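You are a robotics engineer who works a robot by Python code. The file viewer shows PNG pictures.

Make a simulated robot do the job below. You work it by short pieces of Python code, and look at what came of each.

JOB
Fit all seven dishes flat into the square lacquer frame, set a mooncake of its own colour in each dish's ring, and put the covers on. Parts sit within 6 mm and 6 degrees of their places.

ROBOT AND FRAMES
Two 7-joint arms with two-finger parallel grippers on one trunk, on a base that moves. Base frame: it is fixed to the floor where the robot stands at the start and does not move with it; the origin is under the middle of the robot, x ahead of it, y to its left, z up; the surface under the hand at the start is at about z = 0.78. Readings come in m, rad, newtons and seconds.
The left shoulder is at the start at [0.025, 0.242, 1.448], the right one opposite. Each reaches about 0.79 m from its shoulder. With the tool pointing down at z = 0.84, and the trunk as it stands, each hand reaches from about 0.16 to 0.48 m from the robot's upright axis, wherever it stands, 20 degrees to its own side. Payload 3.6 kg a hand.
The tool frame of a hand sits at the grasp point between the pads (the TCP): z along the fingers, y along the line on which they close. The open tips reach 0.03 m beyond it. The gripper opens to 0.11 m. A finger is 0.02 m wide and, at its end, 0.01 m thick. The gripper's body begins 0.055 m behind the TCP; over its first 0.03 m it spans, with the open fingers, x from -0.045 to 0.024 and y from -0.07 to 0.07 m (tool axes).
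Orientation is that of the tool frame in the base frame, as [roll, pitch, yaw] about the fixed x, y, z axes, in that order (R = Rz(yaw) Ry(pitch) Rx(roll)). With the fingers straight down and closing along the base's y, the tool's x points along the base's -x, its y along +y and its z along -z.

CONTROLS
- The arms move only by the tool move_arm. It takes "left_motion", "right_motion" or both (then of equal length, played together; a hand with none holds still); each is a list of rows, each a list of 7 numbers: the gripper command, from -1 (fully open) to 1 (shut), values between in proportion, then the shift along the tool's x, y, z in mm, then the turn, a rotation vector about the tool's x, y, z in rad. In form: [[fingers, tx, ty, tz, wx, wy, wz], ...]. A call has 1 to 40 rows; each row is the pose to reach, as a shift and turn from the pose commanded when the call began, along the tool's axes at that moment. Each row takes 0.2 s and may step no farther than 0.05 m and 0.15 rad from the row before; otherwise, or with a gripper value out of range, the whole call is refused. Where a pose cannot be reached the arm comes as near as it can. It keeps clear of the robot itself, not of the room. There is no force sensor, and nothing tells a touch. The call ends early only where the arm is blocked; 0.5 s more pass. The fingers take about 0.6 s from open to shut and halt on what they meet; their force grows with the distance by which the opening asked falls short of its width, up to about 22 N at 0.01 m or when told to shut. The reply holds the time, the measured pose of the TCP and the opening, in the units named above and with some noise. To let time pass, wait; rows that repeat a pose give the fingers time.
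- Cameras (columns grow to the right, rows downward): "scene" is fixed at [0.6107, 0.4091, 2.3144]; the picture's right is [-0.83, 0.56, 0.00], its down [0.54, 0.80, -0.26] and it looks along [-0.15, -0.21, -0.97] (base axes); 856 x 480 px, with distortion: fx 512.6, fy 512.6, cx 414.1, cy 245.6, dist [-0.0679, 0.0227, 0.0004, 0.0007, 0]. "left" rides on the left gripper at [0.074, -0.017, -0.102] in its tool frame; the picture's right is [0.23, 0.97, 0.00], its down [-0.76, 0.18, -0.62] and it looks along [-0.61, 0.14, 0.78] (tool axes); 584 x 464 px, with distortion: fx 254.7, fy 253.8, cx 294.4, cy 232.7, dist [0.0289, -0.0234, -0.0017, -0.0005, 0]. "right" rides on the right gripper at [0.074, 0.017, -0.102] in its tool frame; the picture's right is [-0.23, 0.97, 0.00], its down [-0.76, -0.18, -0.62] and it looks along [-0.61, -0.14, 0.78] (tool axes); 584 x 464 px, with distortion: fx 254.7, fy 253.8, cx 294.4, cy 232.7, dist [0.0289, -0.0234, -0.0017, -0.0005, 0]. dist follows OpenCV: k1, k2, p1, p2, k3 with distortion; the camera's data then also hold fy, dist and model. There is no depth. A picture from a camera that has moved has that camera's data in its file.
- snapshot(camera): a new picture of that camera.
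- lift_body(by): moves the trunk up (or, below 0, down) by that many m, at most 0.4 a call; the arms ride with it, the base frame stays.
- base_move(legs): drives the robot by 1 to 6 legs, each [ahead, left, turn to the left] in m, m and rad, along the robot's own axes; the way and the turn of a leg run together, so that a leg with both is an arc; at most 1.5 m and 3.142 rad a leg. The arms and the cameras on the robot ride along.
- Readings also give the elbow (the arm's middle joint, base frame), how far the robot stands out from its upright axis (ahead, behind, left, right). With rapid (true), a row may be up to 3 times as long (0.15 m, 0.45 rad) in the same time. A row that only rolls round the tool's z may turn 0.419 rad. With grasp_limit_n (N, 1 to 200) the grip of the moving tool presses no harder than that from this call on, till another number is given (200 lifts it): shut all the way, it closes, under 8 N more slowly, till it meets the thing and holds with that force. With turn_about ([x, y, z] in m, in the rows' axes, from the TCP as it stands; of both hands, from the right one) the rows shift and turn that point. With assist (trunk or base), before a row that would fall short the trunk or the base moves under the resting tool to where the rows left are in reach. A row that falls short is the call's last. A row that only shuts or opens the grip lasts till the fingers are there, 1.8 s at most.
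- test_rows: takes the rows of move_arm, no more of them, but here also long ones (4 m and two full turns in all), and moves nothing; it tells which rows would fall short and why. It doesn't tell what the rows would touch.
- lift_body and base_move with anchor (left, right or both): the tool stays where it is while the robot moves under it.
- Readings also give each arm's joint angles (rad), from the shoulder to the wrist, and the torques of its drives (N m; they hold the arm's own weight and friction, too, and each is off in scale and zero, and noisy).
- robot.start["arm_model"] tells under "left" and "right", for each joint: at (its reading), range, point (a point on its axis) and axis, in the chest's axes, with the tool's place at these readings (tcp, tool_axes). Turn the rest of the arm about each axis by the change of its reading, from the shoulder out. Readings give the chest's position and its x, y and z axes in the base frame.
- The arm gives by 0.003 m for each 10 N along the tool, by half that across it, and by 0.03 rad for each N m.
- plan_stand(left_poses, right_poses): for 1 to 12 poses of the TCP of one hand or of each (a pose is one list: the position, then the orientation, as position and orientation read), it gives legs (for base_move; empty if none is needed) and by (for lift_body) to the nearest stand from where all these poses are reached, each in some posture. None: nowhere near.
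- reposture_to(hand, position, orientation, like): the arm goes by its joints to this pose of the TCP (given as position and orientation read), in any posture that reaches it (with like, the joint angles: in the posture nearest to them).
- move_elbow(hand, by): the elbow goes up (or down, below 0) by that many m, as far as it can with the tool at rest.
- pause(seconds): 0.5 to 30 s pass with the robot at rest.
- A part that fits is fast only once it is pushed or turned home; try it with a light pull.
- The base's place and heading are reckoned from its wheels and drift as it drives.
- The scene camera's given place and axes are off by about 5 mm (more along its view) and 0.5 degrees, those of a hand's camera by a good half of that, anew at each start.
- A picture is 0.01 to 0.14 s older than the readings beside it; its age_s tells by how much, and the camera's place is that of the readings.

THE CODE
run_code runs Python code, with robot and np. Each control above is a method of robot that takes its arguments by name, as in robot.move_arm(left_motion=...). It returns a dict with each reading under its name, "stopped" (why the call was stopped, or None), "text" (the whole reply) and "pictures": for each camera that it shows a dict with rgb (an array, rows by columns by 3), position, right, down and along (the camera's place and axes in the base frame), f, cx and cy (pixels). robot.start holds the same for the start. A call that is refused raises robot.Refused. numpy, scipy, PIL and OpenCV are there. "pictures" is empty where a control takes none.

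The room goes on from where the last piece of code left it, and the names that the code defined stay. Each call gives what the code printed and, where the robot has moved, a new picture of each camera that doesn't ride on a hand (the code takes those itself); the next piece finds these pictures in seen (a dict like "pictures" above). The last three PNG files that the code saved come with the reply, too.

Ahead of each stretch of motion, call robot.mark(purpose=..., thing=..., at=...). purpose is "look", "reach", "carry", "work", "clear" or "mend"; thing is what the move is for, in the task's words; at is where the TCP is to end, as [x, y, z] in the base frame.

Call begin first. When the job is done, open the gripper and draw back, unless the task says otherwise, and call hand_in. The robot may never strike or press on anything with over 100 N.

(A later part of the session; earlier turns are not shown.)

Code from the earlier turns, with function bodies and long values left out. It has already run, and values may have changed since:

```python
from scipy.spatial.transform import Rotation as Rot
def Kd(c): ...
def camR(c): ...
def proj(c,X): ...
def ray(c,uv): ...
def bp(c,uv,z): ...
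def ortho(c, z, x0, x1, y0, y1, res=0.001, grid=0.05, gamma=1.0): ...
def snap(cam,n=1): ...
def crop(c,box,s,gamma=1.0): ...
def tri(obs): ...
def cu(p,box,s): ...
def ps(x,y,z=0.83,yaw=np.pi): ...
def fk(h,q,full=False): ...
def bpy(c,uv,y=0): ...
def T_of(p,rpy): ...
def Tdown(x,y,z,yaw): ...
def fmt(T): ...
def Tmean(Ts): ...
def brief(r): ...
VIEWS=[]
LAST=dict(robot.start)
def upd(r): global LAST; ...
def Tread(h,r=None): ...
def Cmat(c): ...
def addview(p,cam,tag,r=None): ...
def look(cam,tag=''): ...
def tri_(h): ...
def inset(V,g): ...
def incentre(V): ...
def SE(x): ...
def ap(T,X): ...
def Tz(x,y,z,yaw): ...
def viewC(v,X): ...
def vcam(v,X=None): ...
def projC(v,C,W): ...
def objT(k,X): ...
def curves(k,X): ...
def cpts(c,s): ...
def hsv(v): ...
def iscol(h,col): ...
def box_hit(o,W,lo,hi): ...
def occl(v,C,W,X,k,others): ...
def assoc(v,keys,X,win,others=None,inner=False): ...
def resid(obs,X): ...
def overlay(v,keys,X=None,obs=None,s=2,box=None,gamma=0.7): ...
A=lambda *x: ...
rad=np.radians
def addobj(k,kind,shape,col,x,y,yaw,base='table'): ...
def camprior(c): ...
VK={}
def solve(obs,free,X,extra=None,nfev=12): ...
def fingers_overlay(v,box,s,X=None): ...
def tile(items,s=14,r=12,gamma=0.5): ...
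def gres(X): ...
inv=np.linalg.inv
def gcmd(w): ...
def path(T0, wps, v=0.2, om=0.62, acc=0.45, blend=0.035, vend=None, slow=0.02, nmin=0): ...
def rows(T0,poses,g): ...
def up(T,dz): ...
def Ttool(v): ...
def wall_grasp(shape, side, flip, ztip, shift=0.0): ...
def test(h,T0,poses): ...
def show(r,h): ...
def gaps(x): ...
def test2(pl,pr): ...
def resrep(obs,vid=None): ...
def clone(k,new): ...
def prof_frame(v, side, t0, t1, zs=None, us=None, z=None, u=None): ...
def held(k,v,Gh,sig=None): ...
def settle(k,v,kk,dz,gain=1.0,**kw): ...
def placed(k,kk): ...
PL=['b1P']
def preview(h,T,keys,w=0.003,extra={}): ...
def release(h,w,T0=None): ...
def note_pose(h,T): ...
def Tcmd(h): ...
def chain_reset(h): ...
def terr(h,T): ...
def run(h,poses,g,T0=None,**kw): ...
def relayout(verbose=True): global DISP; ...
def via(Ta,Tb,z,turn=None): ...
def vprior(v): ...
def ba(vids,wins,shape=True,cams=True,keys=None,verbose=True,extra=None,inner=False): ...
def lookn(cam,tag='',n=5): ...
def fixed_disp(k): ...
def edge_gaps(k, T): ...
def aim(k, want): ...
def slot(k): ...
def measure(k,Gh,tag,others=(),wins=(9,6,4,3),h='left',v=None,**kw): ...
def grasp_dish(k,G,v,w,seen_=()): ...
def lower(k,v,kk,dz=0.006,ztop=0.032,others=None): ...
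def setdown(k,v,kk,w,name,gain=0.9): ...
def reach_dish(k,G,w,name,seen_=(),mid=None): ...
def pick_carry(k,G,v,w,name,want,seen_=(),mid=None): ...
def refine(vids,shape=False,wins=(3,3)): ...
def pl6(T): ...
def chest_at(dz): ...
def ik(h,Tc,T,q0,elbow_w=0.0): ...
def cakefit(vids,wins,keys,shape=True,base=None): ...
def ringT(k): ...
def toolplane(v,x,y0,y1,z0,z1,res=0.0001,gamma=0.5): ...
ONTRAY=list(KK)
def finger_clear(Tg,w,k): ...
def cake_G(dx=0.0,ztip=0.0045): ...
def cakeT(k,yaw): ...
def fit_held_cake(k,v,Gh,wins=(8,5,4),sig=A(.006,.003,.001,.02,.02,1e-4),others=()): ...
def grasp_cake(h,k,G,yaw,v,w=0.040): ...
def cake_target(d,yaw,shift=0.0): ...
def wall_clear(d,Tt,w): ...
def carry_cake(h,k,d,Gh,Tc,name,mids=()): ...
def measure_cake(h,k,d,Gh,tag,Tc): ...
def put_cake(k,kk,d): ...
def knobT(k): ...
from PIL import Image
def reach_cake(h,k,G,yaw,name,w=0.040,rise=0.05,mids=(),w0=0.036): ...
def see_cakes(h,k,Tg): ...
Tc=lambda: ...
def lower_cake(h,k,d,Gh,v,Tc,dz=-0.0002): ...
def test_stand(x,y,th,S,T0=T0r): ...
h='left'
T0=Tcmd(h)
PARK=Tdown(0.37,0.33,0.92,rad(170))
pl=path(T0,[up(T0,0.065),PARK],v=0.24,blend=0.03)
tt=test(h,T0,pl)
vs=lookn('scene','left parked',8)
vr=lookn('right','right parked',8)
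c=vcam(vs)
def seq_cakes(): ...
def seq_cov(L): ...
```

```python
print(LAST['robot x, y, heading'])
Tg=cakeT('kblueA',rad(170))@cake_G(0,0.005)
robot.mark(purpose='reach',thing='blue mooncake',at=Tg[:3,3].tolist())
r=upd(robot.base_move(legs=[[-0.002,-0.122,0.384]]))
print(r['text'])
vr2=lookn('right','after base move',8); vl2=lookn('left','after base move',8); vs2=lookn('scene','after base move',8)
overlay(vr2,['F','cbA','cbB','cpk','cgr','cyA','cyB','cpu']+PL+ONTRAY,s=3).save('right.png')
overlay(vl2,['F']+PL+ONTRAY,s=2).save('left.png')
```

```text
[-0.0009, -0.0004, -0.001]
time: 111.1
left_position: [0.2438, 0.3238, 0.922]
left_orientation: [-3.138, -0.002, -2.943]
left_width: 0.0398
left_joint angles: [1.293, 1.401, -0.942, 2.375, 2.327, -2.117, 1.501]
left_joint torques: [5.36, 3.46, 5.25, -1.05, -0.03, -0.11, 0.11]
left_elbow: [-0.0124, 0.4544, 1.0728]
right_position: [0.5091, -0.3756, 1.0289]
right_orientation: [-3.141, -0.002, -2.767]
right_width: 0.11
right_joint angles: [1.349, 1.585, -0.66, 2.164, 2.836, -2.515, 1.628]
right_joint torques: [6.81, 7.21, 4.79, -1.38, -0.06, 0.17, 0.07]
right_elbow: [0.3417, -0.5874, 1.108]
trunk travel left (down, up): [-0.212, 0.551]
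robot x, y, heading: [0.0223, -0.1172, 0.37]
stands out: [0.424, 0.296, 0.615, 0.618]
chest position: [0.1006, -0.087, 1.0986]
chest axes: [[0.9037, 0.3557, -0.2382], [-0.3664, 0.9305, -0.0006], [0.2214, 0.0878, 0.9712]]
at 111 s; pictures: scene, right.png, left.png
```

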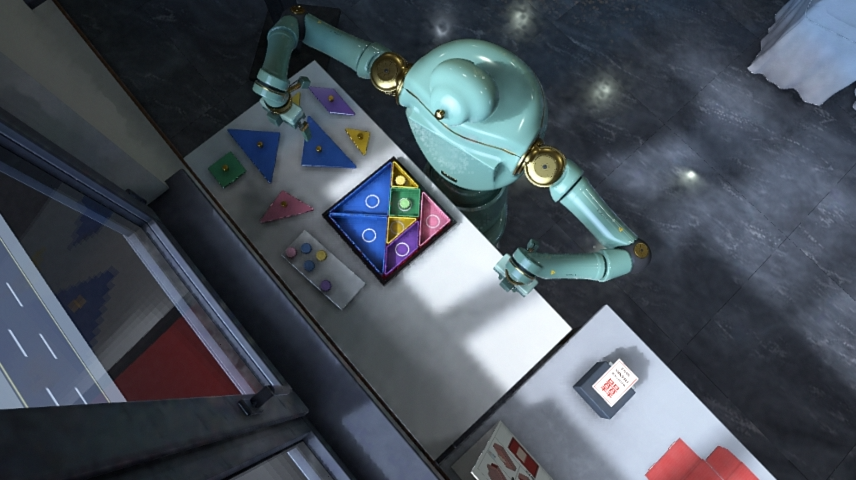

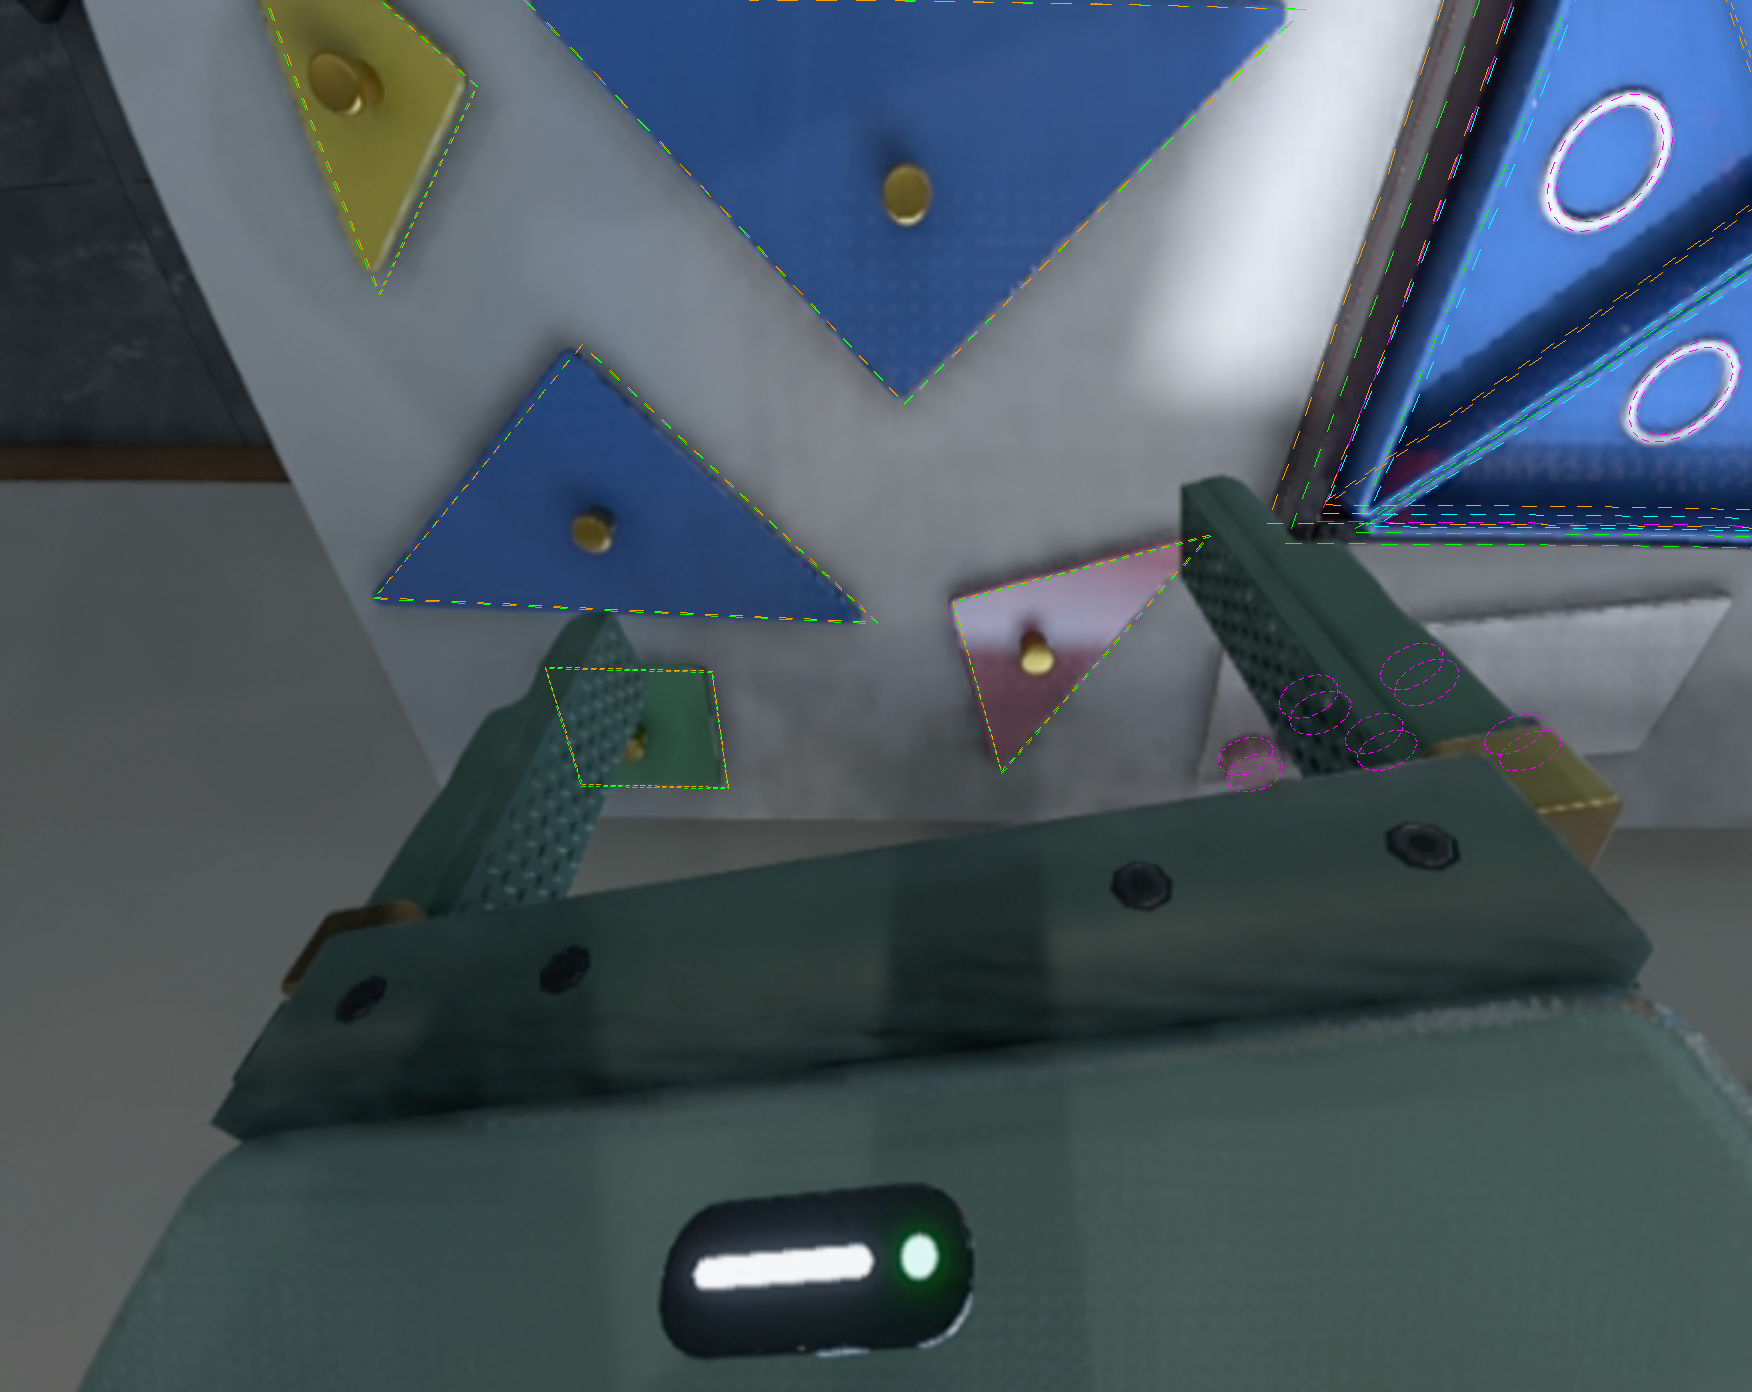

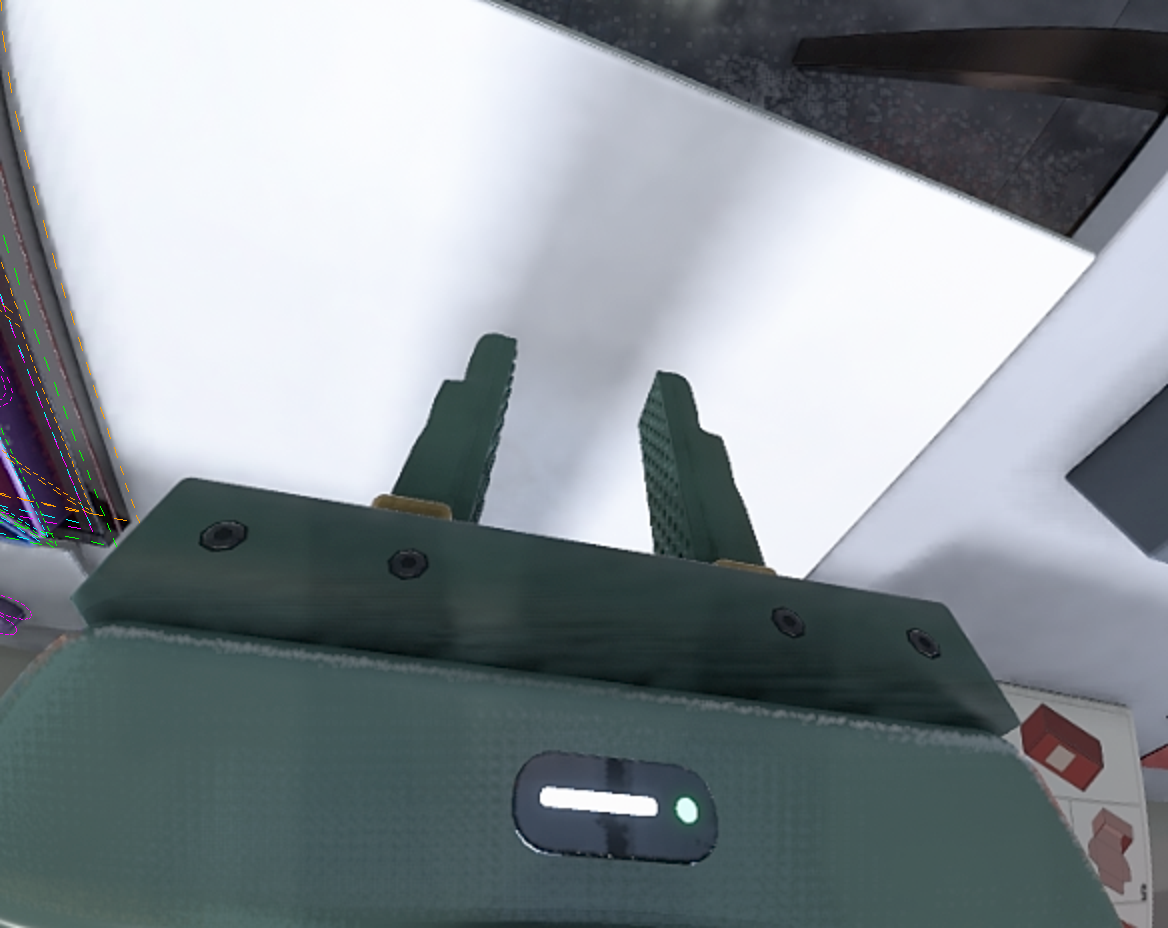

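```python
COVS=['cbA','cbB','cpk','cgr','cyA','cyB','cpu']
VK[vr['id']]=['F','cbA','cbB','cpk','cyA','cyB','cpu','b1P','y1P','b2P']; VK[vr2['id']]=['F','cbA','cbB','cpk','cgr','cyB','b1P','b2P']; VK[vl2['id']]=['F','puP','pkP']
VK[vs['id']]=['F']+COVS+PL
for w in (vr2,vl2): w['VS']=A(.004,.004,.004,.008,.008,.008)
print(vr['id'],vr2['id'],vl2['id'],vs['id'])
obs=ba([1,4,7,vr['id'],vr2['id'],vs['id'],5],(6,4,3),shape=False,cams=False,keys=COVS)
for w in (vr,vr2):
    D=Ttool(w)@inv(Tread(w['cam'],w['r'])); print(fmt(Ttool(w)),fmt(Tread(w['cam'],w['r'])))
overlay(vr2,VK[vr2['id']],obs=[o for o in obs if o['v'] is vr2],s=3,box=(0,0,584,300)).save('right.png')
a=toolplane(vr2,0.01,-0.075,-0.04,-0.01,0.04); b=toolplane(vr2,0.01,0.04,0.075,-0.01,0.04)
c_=toolplane(VIEWS[0],0.01,-0.075,-0.04,-0.01,0.04); e_=toolplane(VIEWS[0],0.01,0.04,0.075,-0.01,0.04)
im=Image.new('RGB',(a.width*4+30,a.height)); [im.paste(q,(i*(a.width+10),0)) for i,q in enumerate((a,b,c_,e_))]; im.save('grip.png')
```

```text
65 66 67 64
view 1 right 435 med|r| 0.16 [ 1.5  0.5  0.6 -0.4 -0.1 -0.1]
view 4 right 436 med|r| 0.16 [ 1.7 -1.5 -0.2  0.9 -0.2  0.7]
view 7 right 448 med|r| 0.18 [-0.4 -0.7 -0.2 -0.2  1.1  0.3]
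view 65 right 594 med|r| 0.26 [ 1.  -0.7  0.4  0.8  0.5 -0.1]
view 66 right 519 med|r| 0.31 [ 2.7 -0.5  1.8 -1.5  1.5 -2.9]
view 64 scene 833 med|r| 0.31 [0. 0. 0. 0. 0. 0.]
view 5 scene 926 med|r| 0.31 [0. 0. 0. 0. 0. 0.]
cbA [ 449.8 -376. ] -82.65 sd [0.1 0.1] 0.06
cbB [ 619.5 -494.9] 95.2 sd [0.2 0.2] 0.12
cgr [ 744.4 -488.6] -83.65 sd [0.3 0.2] 0.54
cpk [ 652.9 -267.6] 159.96 sd [0.2 0.2] 0.15
cpu [ 331.9 -511. ] -85.7 sd [0.1 0.2] 0.06
cyA [ 330.2 -337.1] 90.54 sd [0.1 0.1] 0.12
cyB [ 457.4 -571.3] 10.42 sd [0.2 0.2] 0.17
([359.4, -419.4, 1028.1], [180.0, -0.07, 179.98]) ([360.0, -419.7, 1028.0], [-179.91, -0.06, 179.97])
([508.8, -373.4, 1028.4], [-179.88, -0.05, -158.37]) ([509.1, -375.6, 1028.9], [-179.97, -0.11, -158.54])
at 111 s; pictures: right.png, grip.png
```

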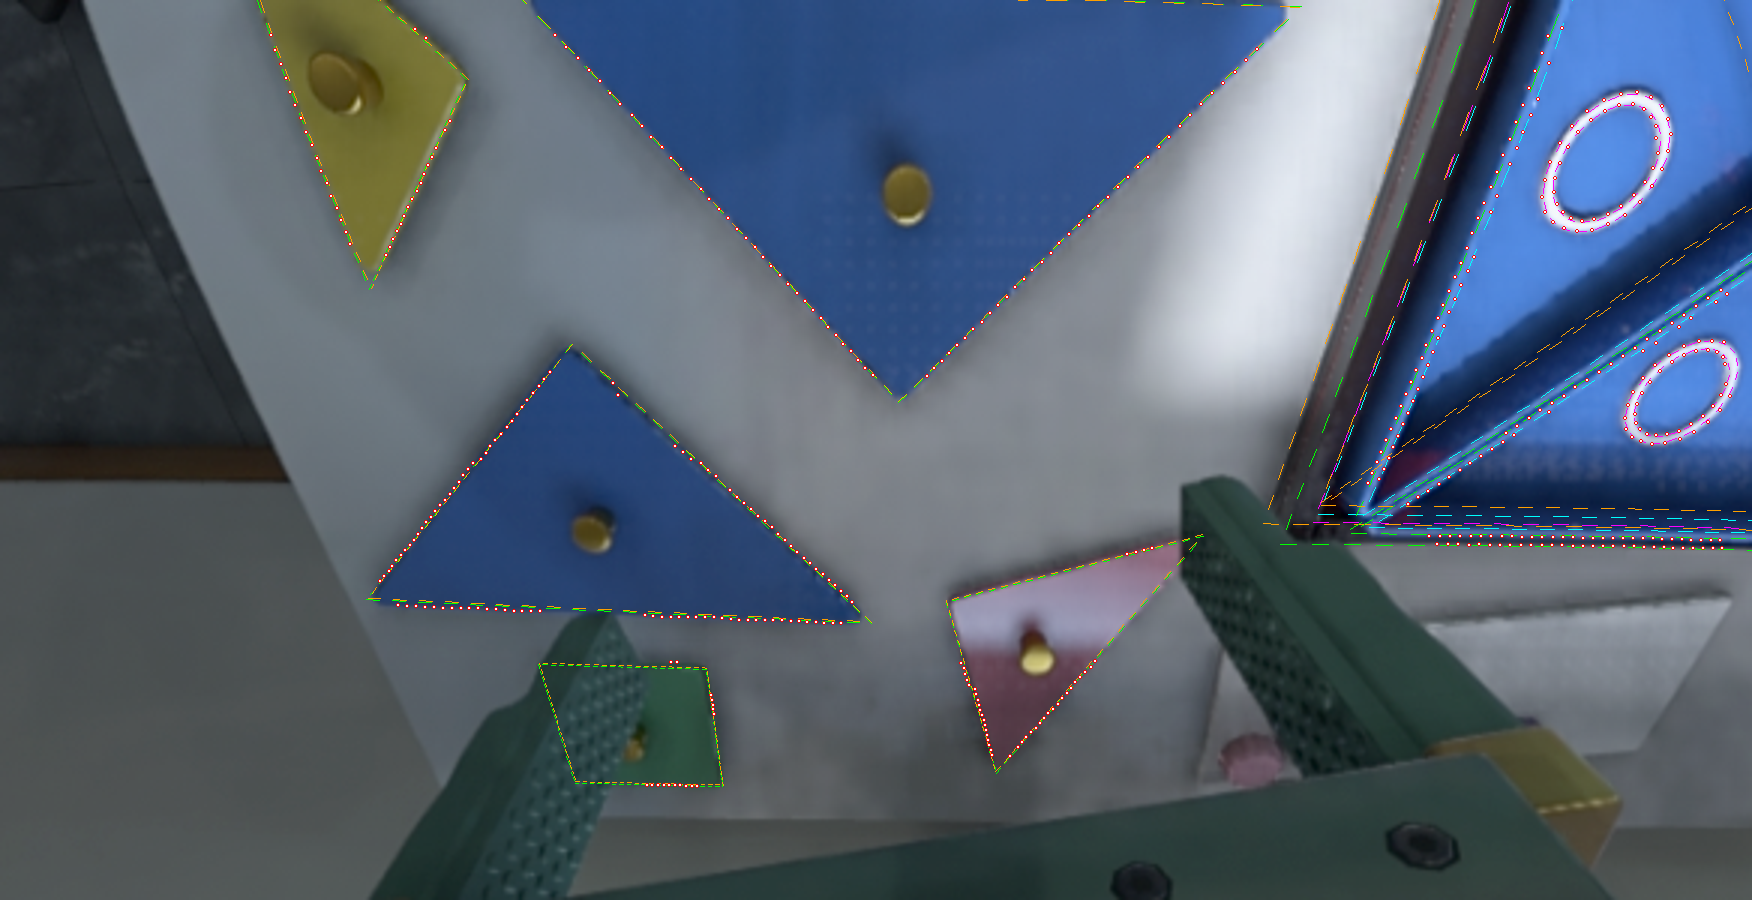

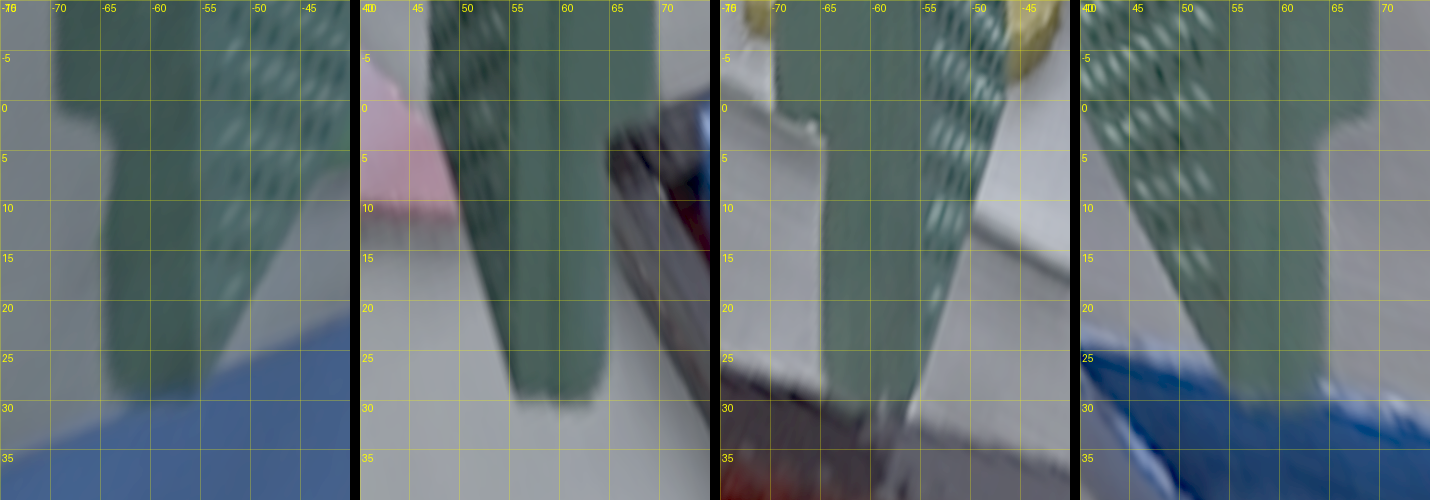

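```python
def odo_from(p,dxy,dyaw): return Tz(p[0]+dxy[0],p[1]+dxy[1],0,dyaw)@Tz(-p[0],-p[1],0,0)
ODO=odo_from((0.509,-0.3756),(-0.0002,0.0019),rad(0.12))
def upd(r):
    global LAST
    r=dict(r)
    for hh in('left','right'):
        T=ODO@T_of(r[hh+'_position'],r[hh+'_orientation']); r[hh+'_position']=T[:3,3].copy(); r[hh+'_orientation']=Rot.from_matrix(T[:3,:3]).as_euler('xyz')
    LAST=r; return r
def snap(cam,n=1):
    rs=[robot.snapshot(camera=cam) for _ in range(n)]; ps=[q['pictures'][cam] for q in rs]
    p=dict(ps[-1])
    p['rgb']=np.mean([q['rgb'].astype(float) for q in ps],0).round().astype(np.uint8)
    for k in ['position','right','down','along']: p[k]=np.mean([q[k] for q in ps],0)
    if cam!='scene':
        p['position']=ap(ODO,p['position']); p['odo']=ODO.copy()
        for k in ['right','down','along']: p[k]=ODO[:3,:3]@p[k]
    return p
r=upd(LAST); chain_reset('right'); chain_reset('left'); note_pose('right',Ttool(vr2))
VSF=2.0
h='right'; k='kblueA'; d='b1'; G=cake_G(0,0.0052); yaw=rad(165)
Tg=cakeT(k,yaw)@G; T0=Tcmd(h); print(fmt(T0),finger_clear(Tg,0.040,k))
robot.mark(purpose='reach',thing='blue mooncake',at=Tg[:3,3].tolist())
pl=path(T0,[up(Tg,0.062),up(Tg,0.027)],v=0.22,blend=0.028); tt=test(h,T0,pl); print(len(pl),tt); assert 'every' in tt
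g=np.interp(np.arange(len(pl)),[0,5],[-0.8,gcmd(0.040)])
r=run(h,pl,g,T0,grasp_limit_n=8)
v=see_cakes(h,k,Tg)
```

```text
([508.8, -373.5, 1028.6], [-179.92, -0.08, -158.39]) 0.009075872714808888
11 every row is in reach
t 113.7 stopped None ([666.8, -114.9, 851.4], [-179.79, -0.29, 165.13]) w 0.073 q [1.4, 0.58, -1.06, 1.39, 1.96, -2.2, 2.09] elbow [0.499, -0.351, 0.996] chest [0.1005, -0.0873, 1.0973]
    ["right joints allow a turn about the tool's z of: [1.047, -5.236]"]
69 ([665.8, -115.2, 851.7], [179.96, -0.19, 165.05]) ([665.1, -112.8, 823.8], [180.0, 0.0, 165.0]) {'kpink': ([-4.2, -0.6], 14), 'kblueA': ([-0.3, -1.6], 42), 'kblueB': ([-0.1, -1.2], 13), 'kyelA': ([-0.7, -1.4], 41), 'kpurple': ([0.0, -1.6], 19)}
at 115 s; pictures: scene, right.png
```

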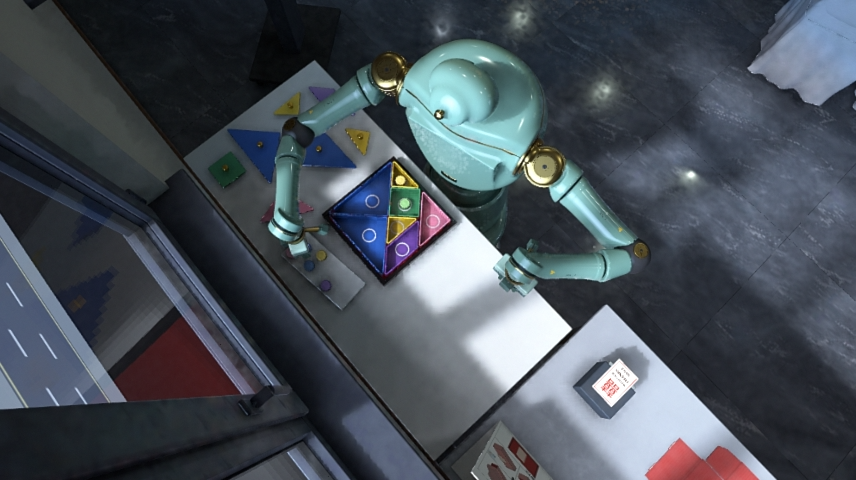

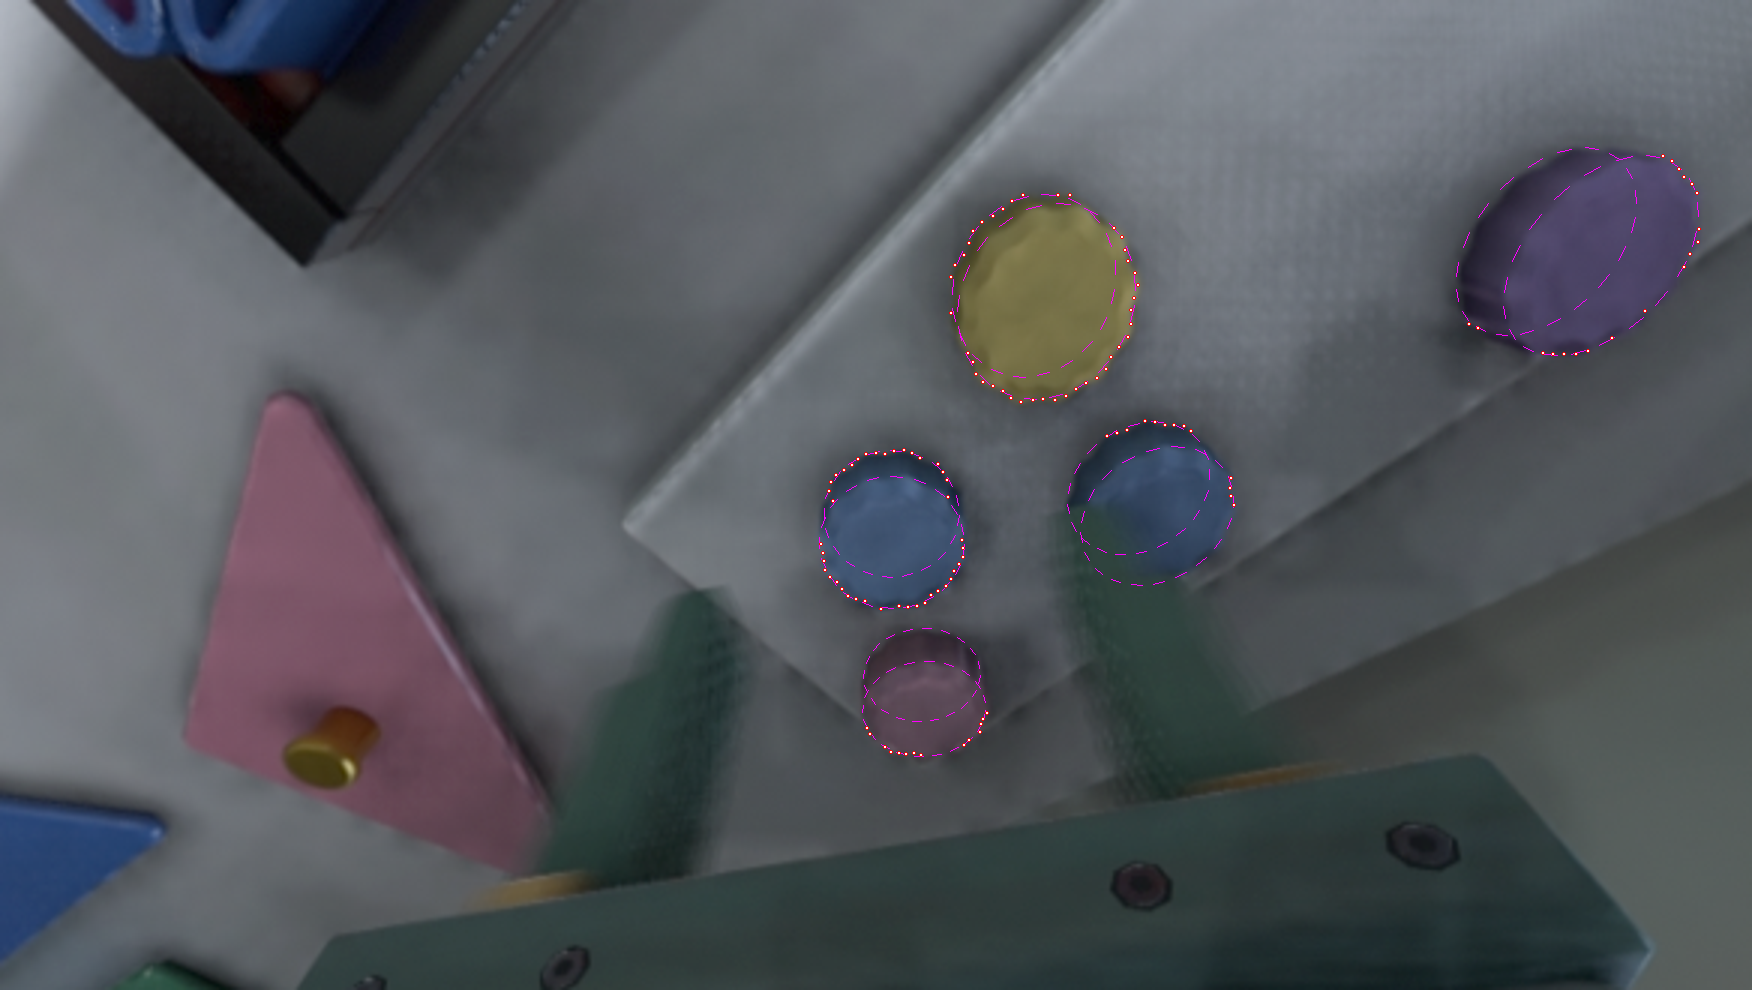

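```python
s=robot.snapshot(camera='right'); print({k_:s[k_] for k_ in s if k_ not in('pictures',)}.keys()); print(s['text'][:600])
v=see_cakes(h,k,Tg)
```

```text
dict_keys(['stopped', 'text', 'taken'])
taken
70 ([666.0, -115.2, 852.3], [179.99, 0.1, 165.01]) ([665.1, -112.8, 823.8], [180.0, 0.0, 165.0]) {'kpink': ([-1.2, 0.5], 6), 'kblueA': ([-0.1, 0.4], 43), 'kblueB': ([0.4, 0.5], 17), 'kyelA': ([0.2, 0.4], 42), 'kpurple': ([0.3, 0.8], 21)}
at 115 s; pictures: right.png
```

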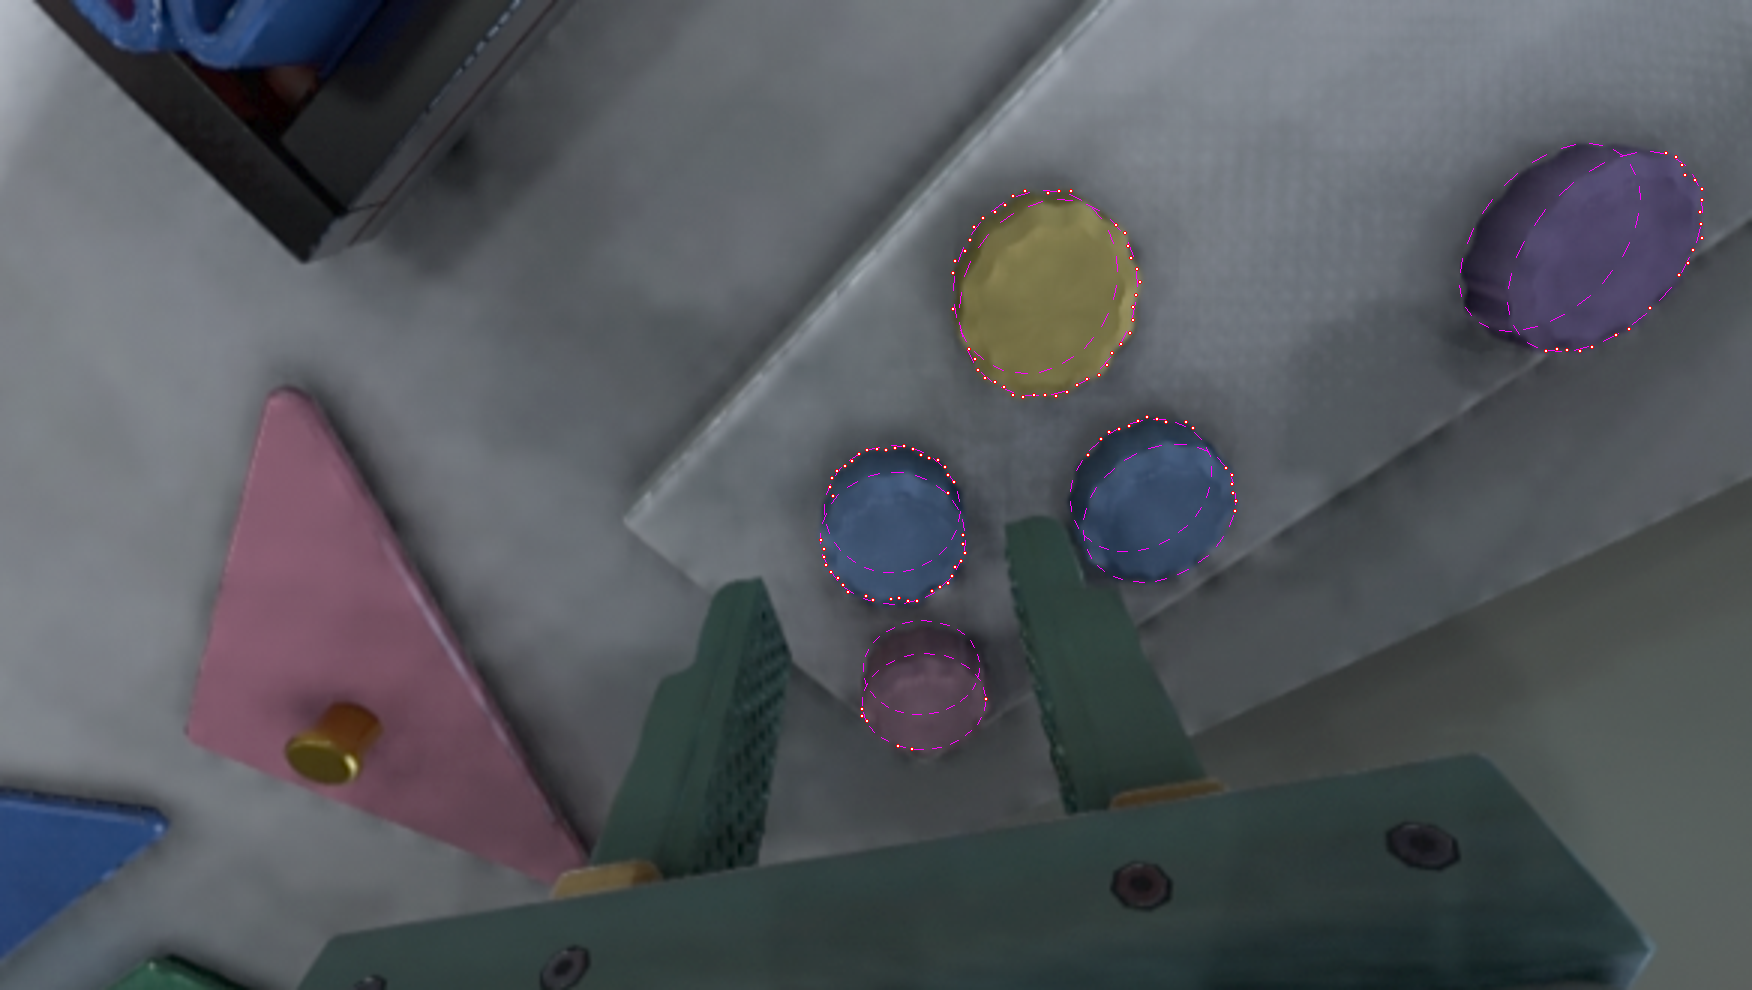

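```python
v,Gh,r=grasp_cake(h,k,G,yaw,v)
```

```text
t 118.1 stopped None ([662.2, -113.3, 821.9], [-179.85, 0.11, 165.13]) w 0.0311 q [1.35, 0.57, -1.06, 1.38, 1.88, -2.13, 2.04] elbow [0.496, -0.349, 0.986] chest [0.1006, -0.0872, 1.0973]
    ["right joints allow a turn about the tool's z of: [1.047, -5.236]"]
71 ([663.2, -113.6, 823.2], [-179.88, 0.05, 165.04]) ([664.6, -113.9, 823.8], [180.0, 0.0, 165.0]) Gh ([2.2, -0.1, 34.9], [-179.99, 0.05, 0.0]) n 21
at 118 s; pictures: scene, grip.png
```

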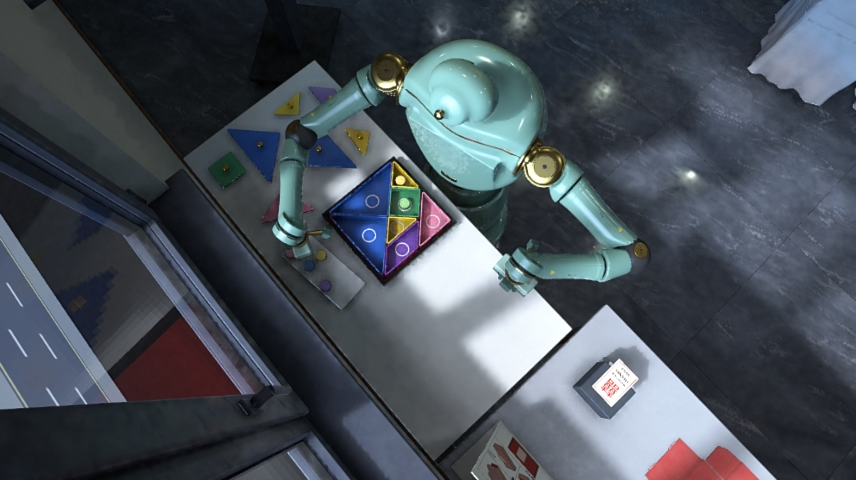

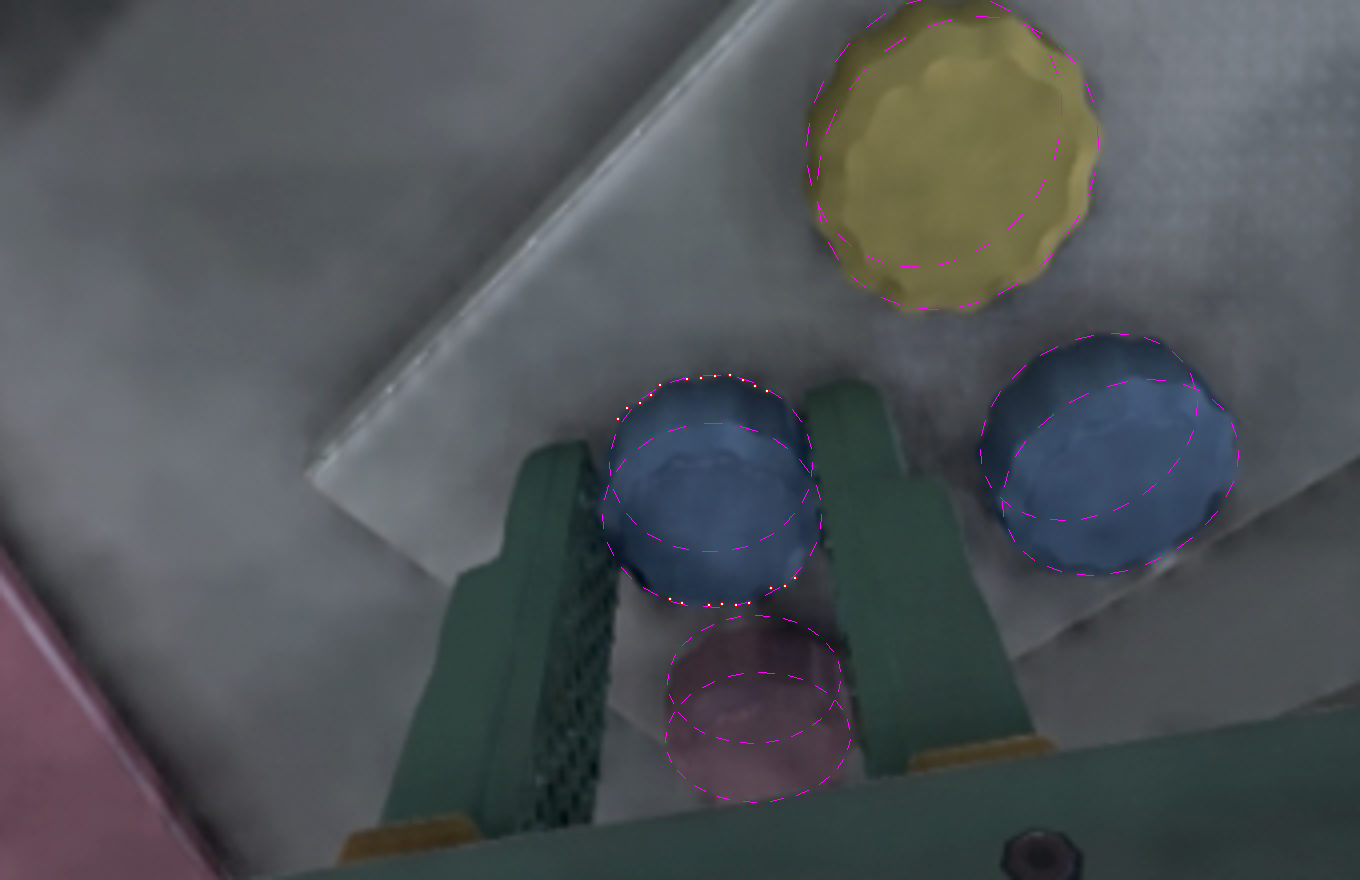

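```python
Tc=lambda: cake_target(d,rad(185),0)
v,kk=carry_cake(h,k,d,Gh,Tc,'blue mooncake')
print(fmt(Ttool(v)),fmt(Tread(h)))
```

```text
planned finger clearance [25.2, 25.6] [23.7, 23.4]
every row is in reach
t 120.6 stopped None ([409.6, -127.8, 864.7], [179.79, -0.06, -175.09]) w 0.0311 q [1.39, 0.76, -1.29, 2.4, 2.15, -2.22, 2.66] elbow [0.493, -0.403, 1.002] chest [0.0992, -0.0869, 1.098]
    ["right joints allow a turn about the tool's z of: [0.524, -5.934]"]
view 72 n 469 med 0.32 corr [ 1.2 -0.5  0.4  1.   2.  -2.2] dish moved [-0.1 -0.1  0. ]
  cake off target ([2.2, -1.1, 34.5], [-0.23, -0.19, 0.05]) finger clear [23.0, 26.9] ('track err', [-1.7, 0.7, 0.2, 3.0, 2.7, 0.7])
([409.6, -126.2, 864.7], [179.78, -0.14, -174.95]) ([409.6, -127.8, 864.7], [179.79, -0.06, -175.09])
at 121 s; pictures: scene, right.png, grip.png
```

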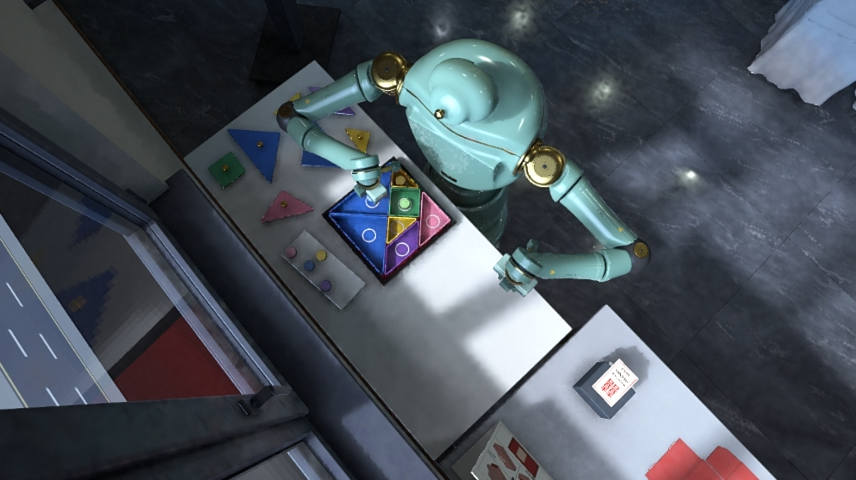

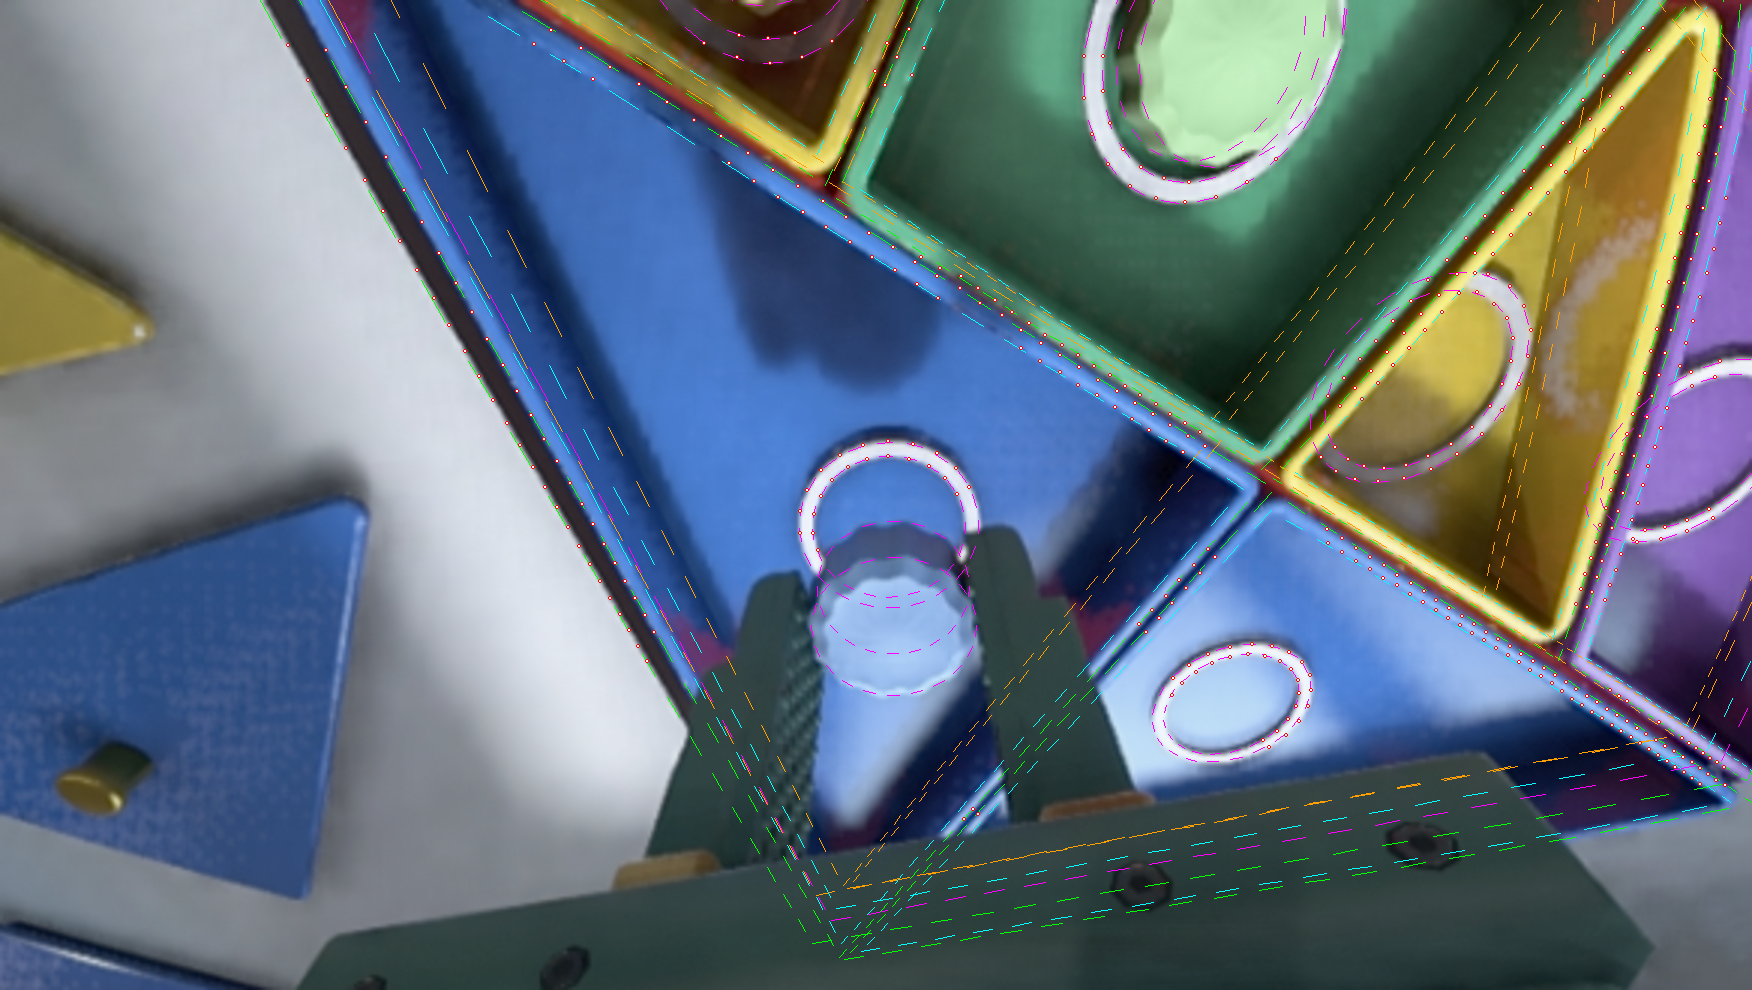

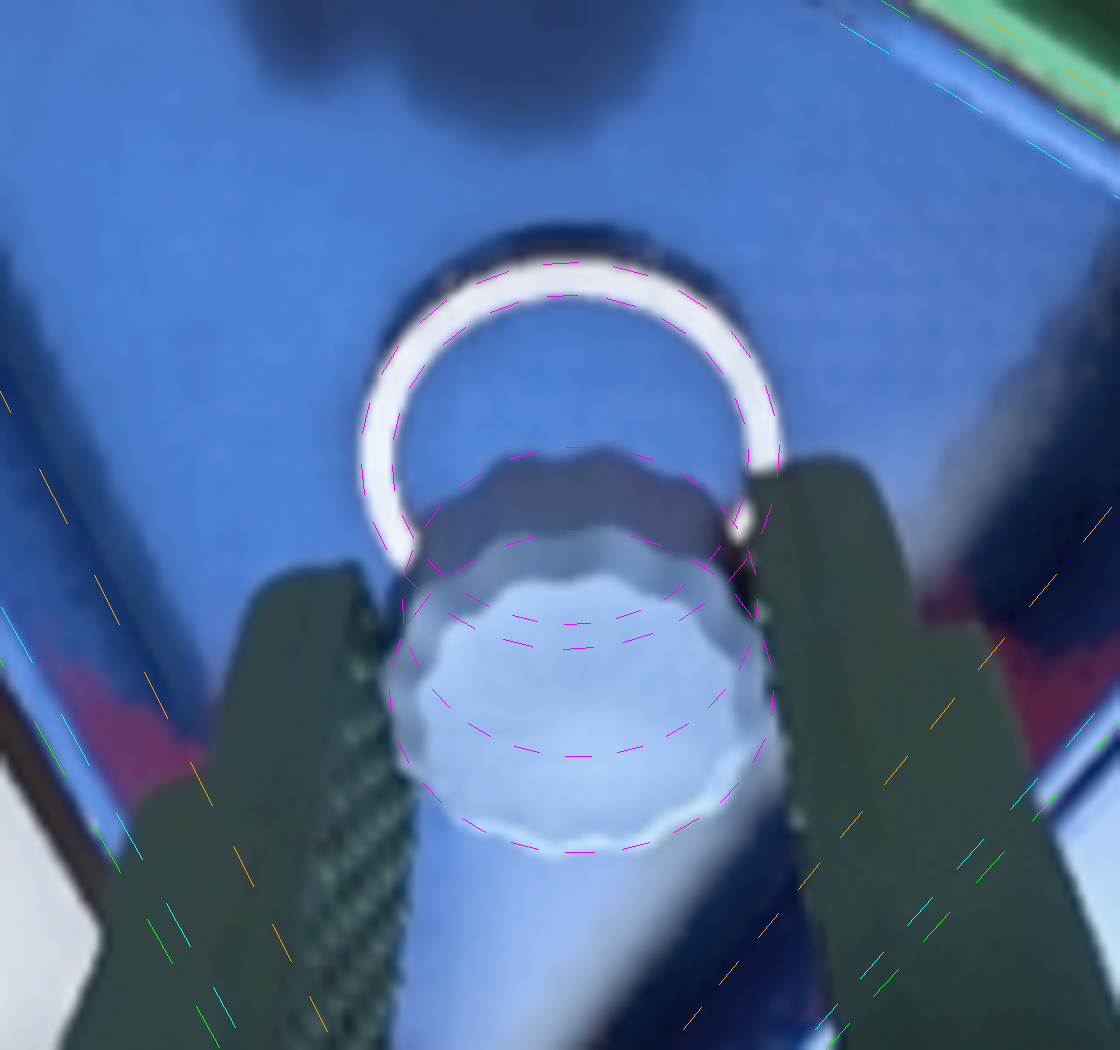

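```python
v,kk=lower_cake(h,k,d,Gh,v,Tc,dz=-0.0008)
print(fmt(Ttool(v)),fmt(Tread(h)))
```

```text
t 121.8 stopped None ([413.6, -126.5, 828.8], [-179.79, 0.06, -175.21]) w 0.0311 q [1.27, 0.76, -1.3, 2.37, 1.99, -2.2, 2.58] elbow [0.476, -0.408, 0.976] chest [0.0992, -0.0869, 1.098]
    ["right joints allow a turn about the tool's z of: [0.524, -5.934]"]
view 73 n 282 med 0.32 corr [ 1.2  0.1  2.1  3.   2.  -3.4] dish moved [-0. -0.  0.]
  cake off target ([-2.1, 0.3, -1.7], [0.21, -0.16, 0.03]) finger clear [26.1, 25.4] ('track err', [0.4, 0.5, -0.7, -1.0, 4.7, 1.7])
([413.9, -127.0, 828.4], [-179.78, -0.11, -174.97]) ([413.6, -126.5, 828.8], [-179.79, 0.06, -175.21])
at 122 s; pictures: scene, right.png, grip.png
```

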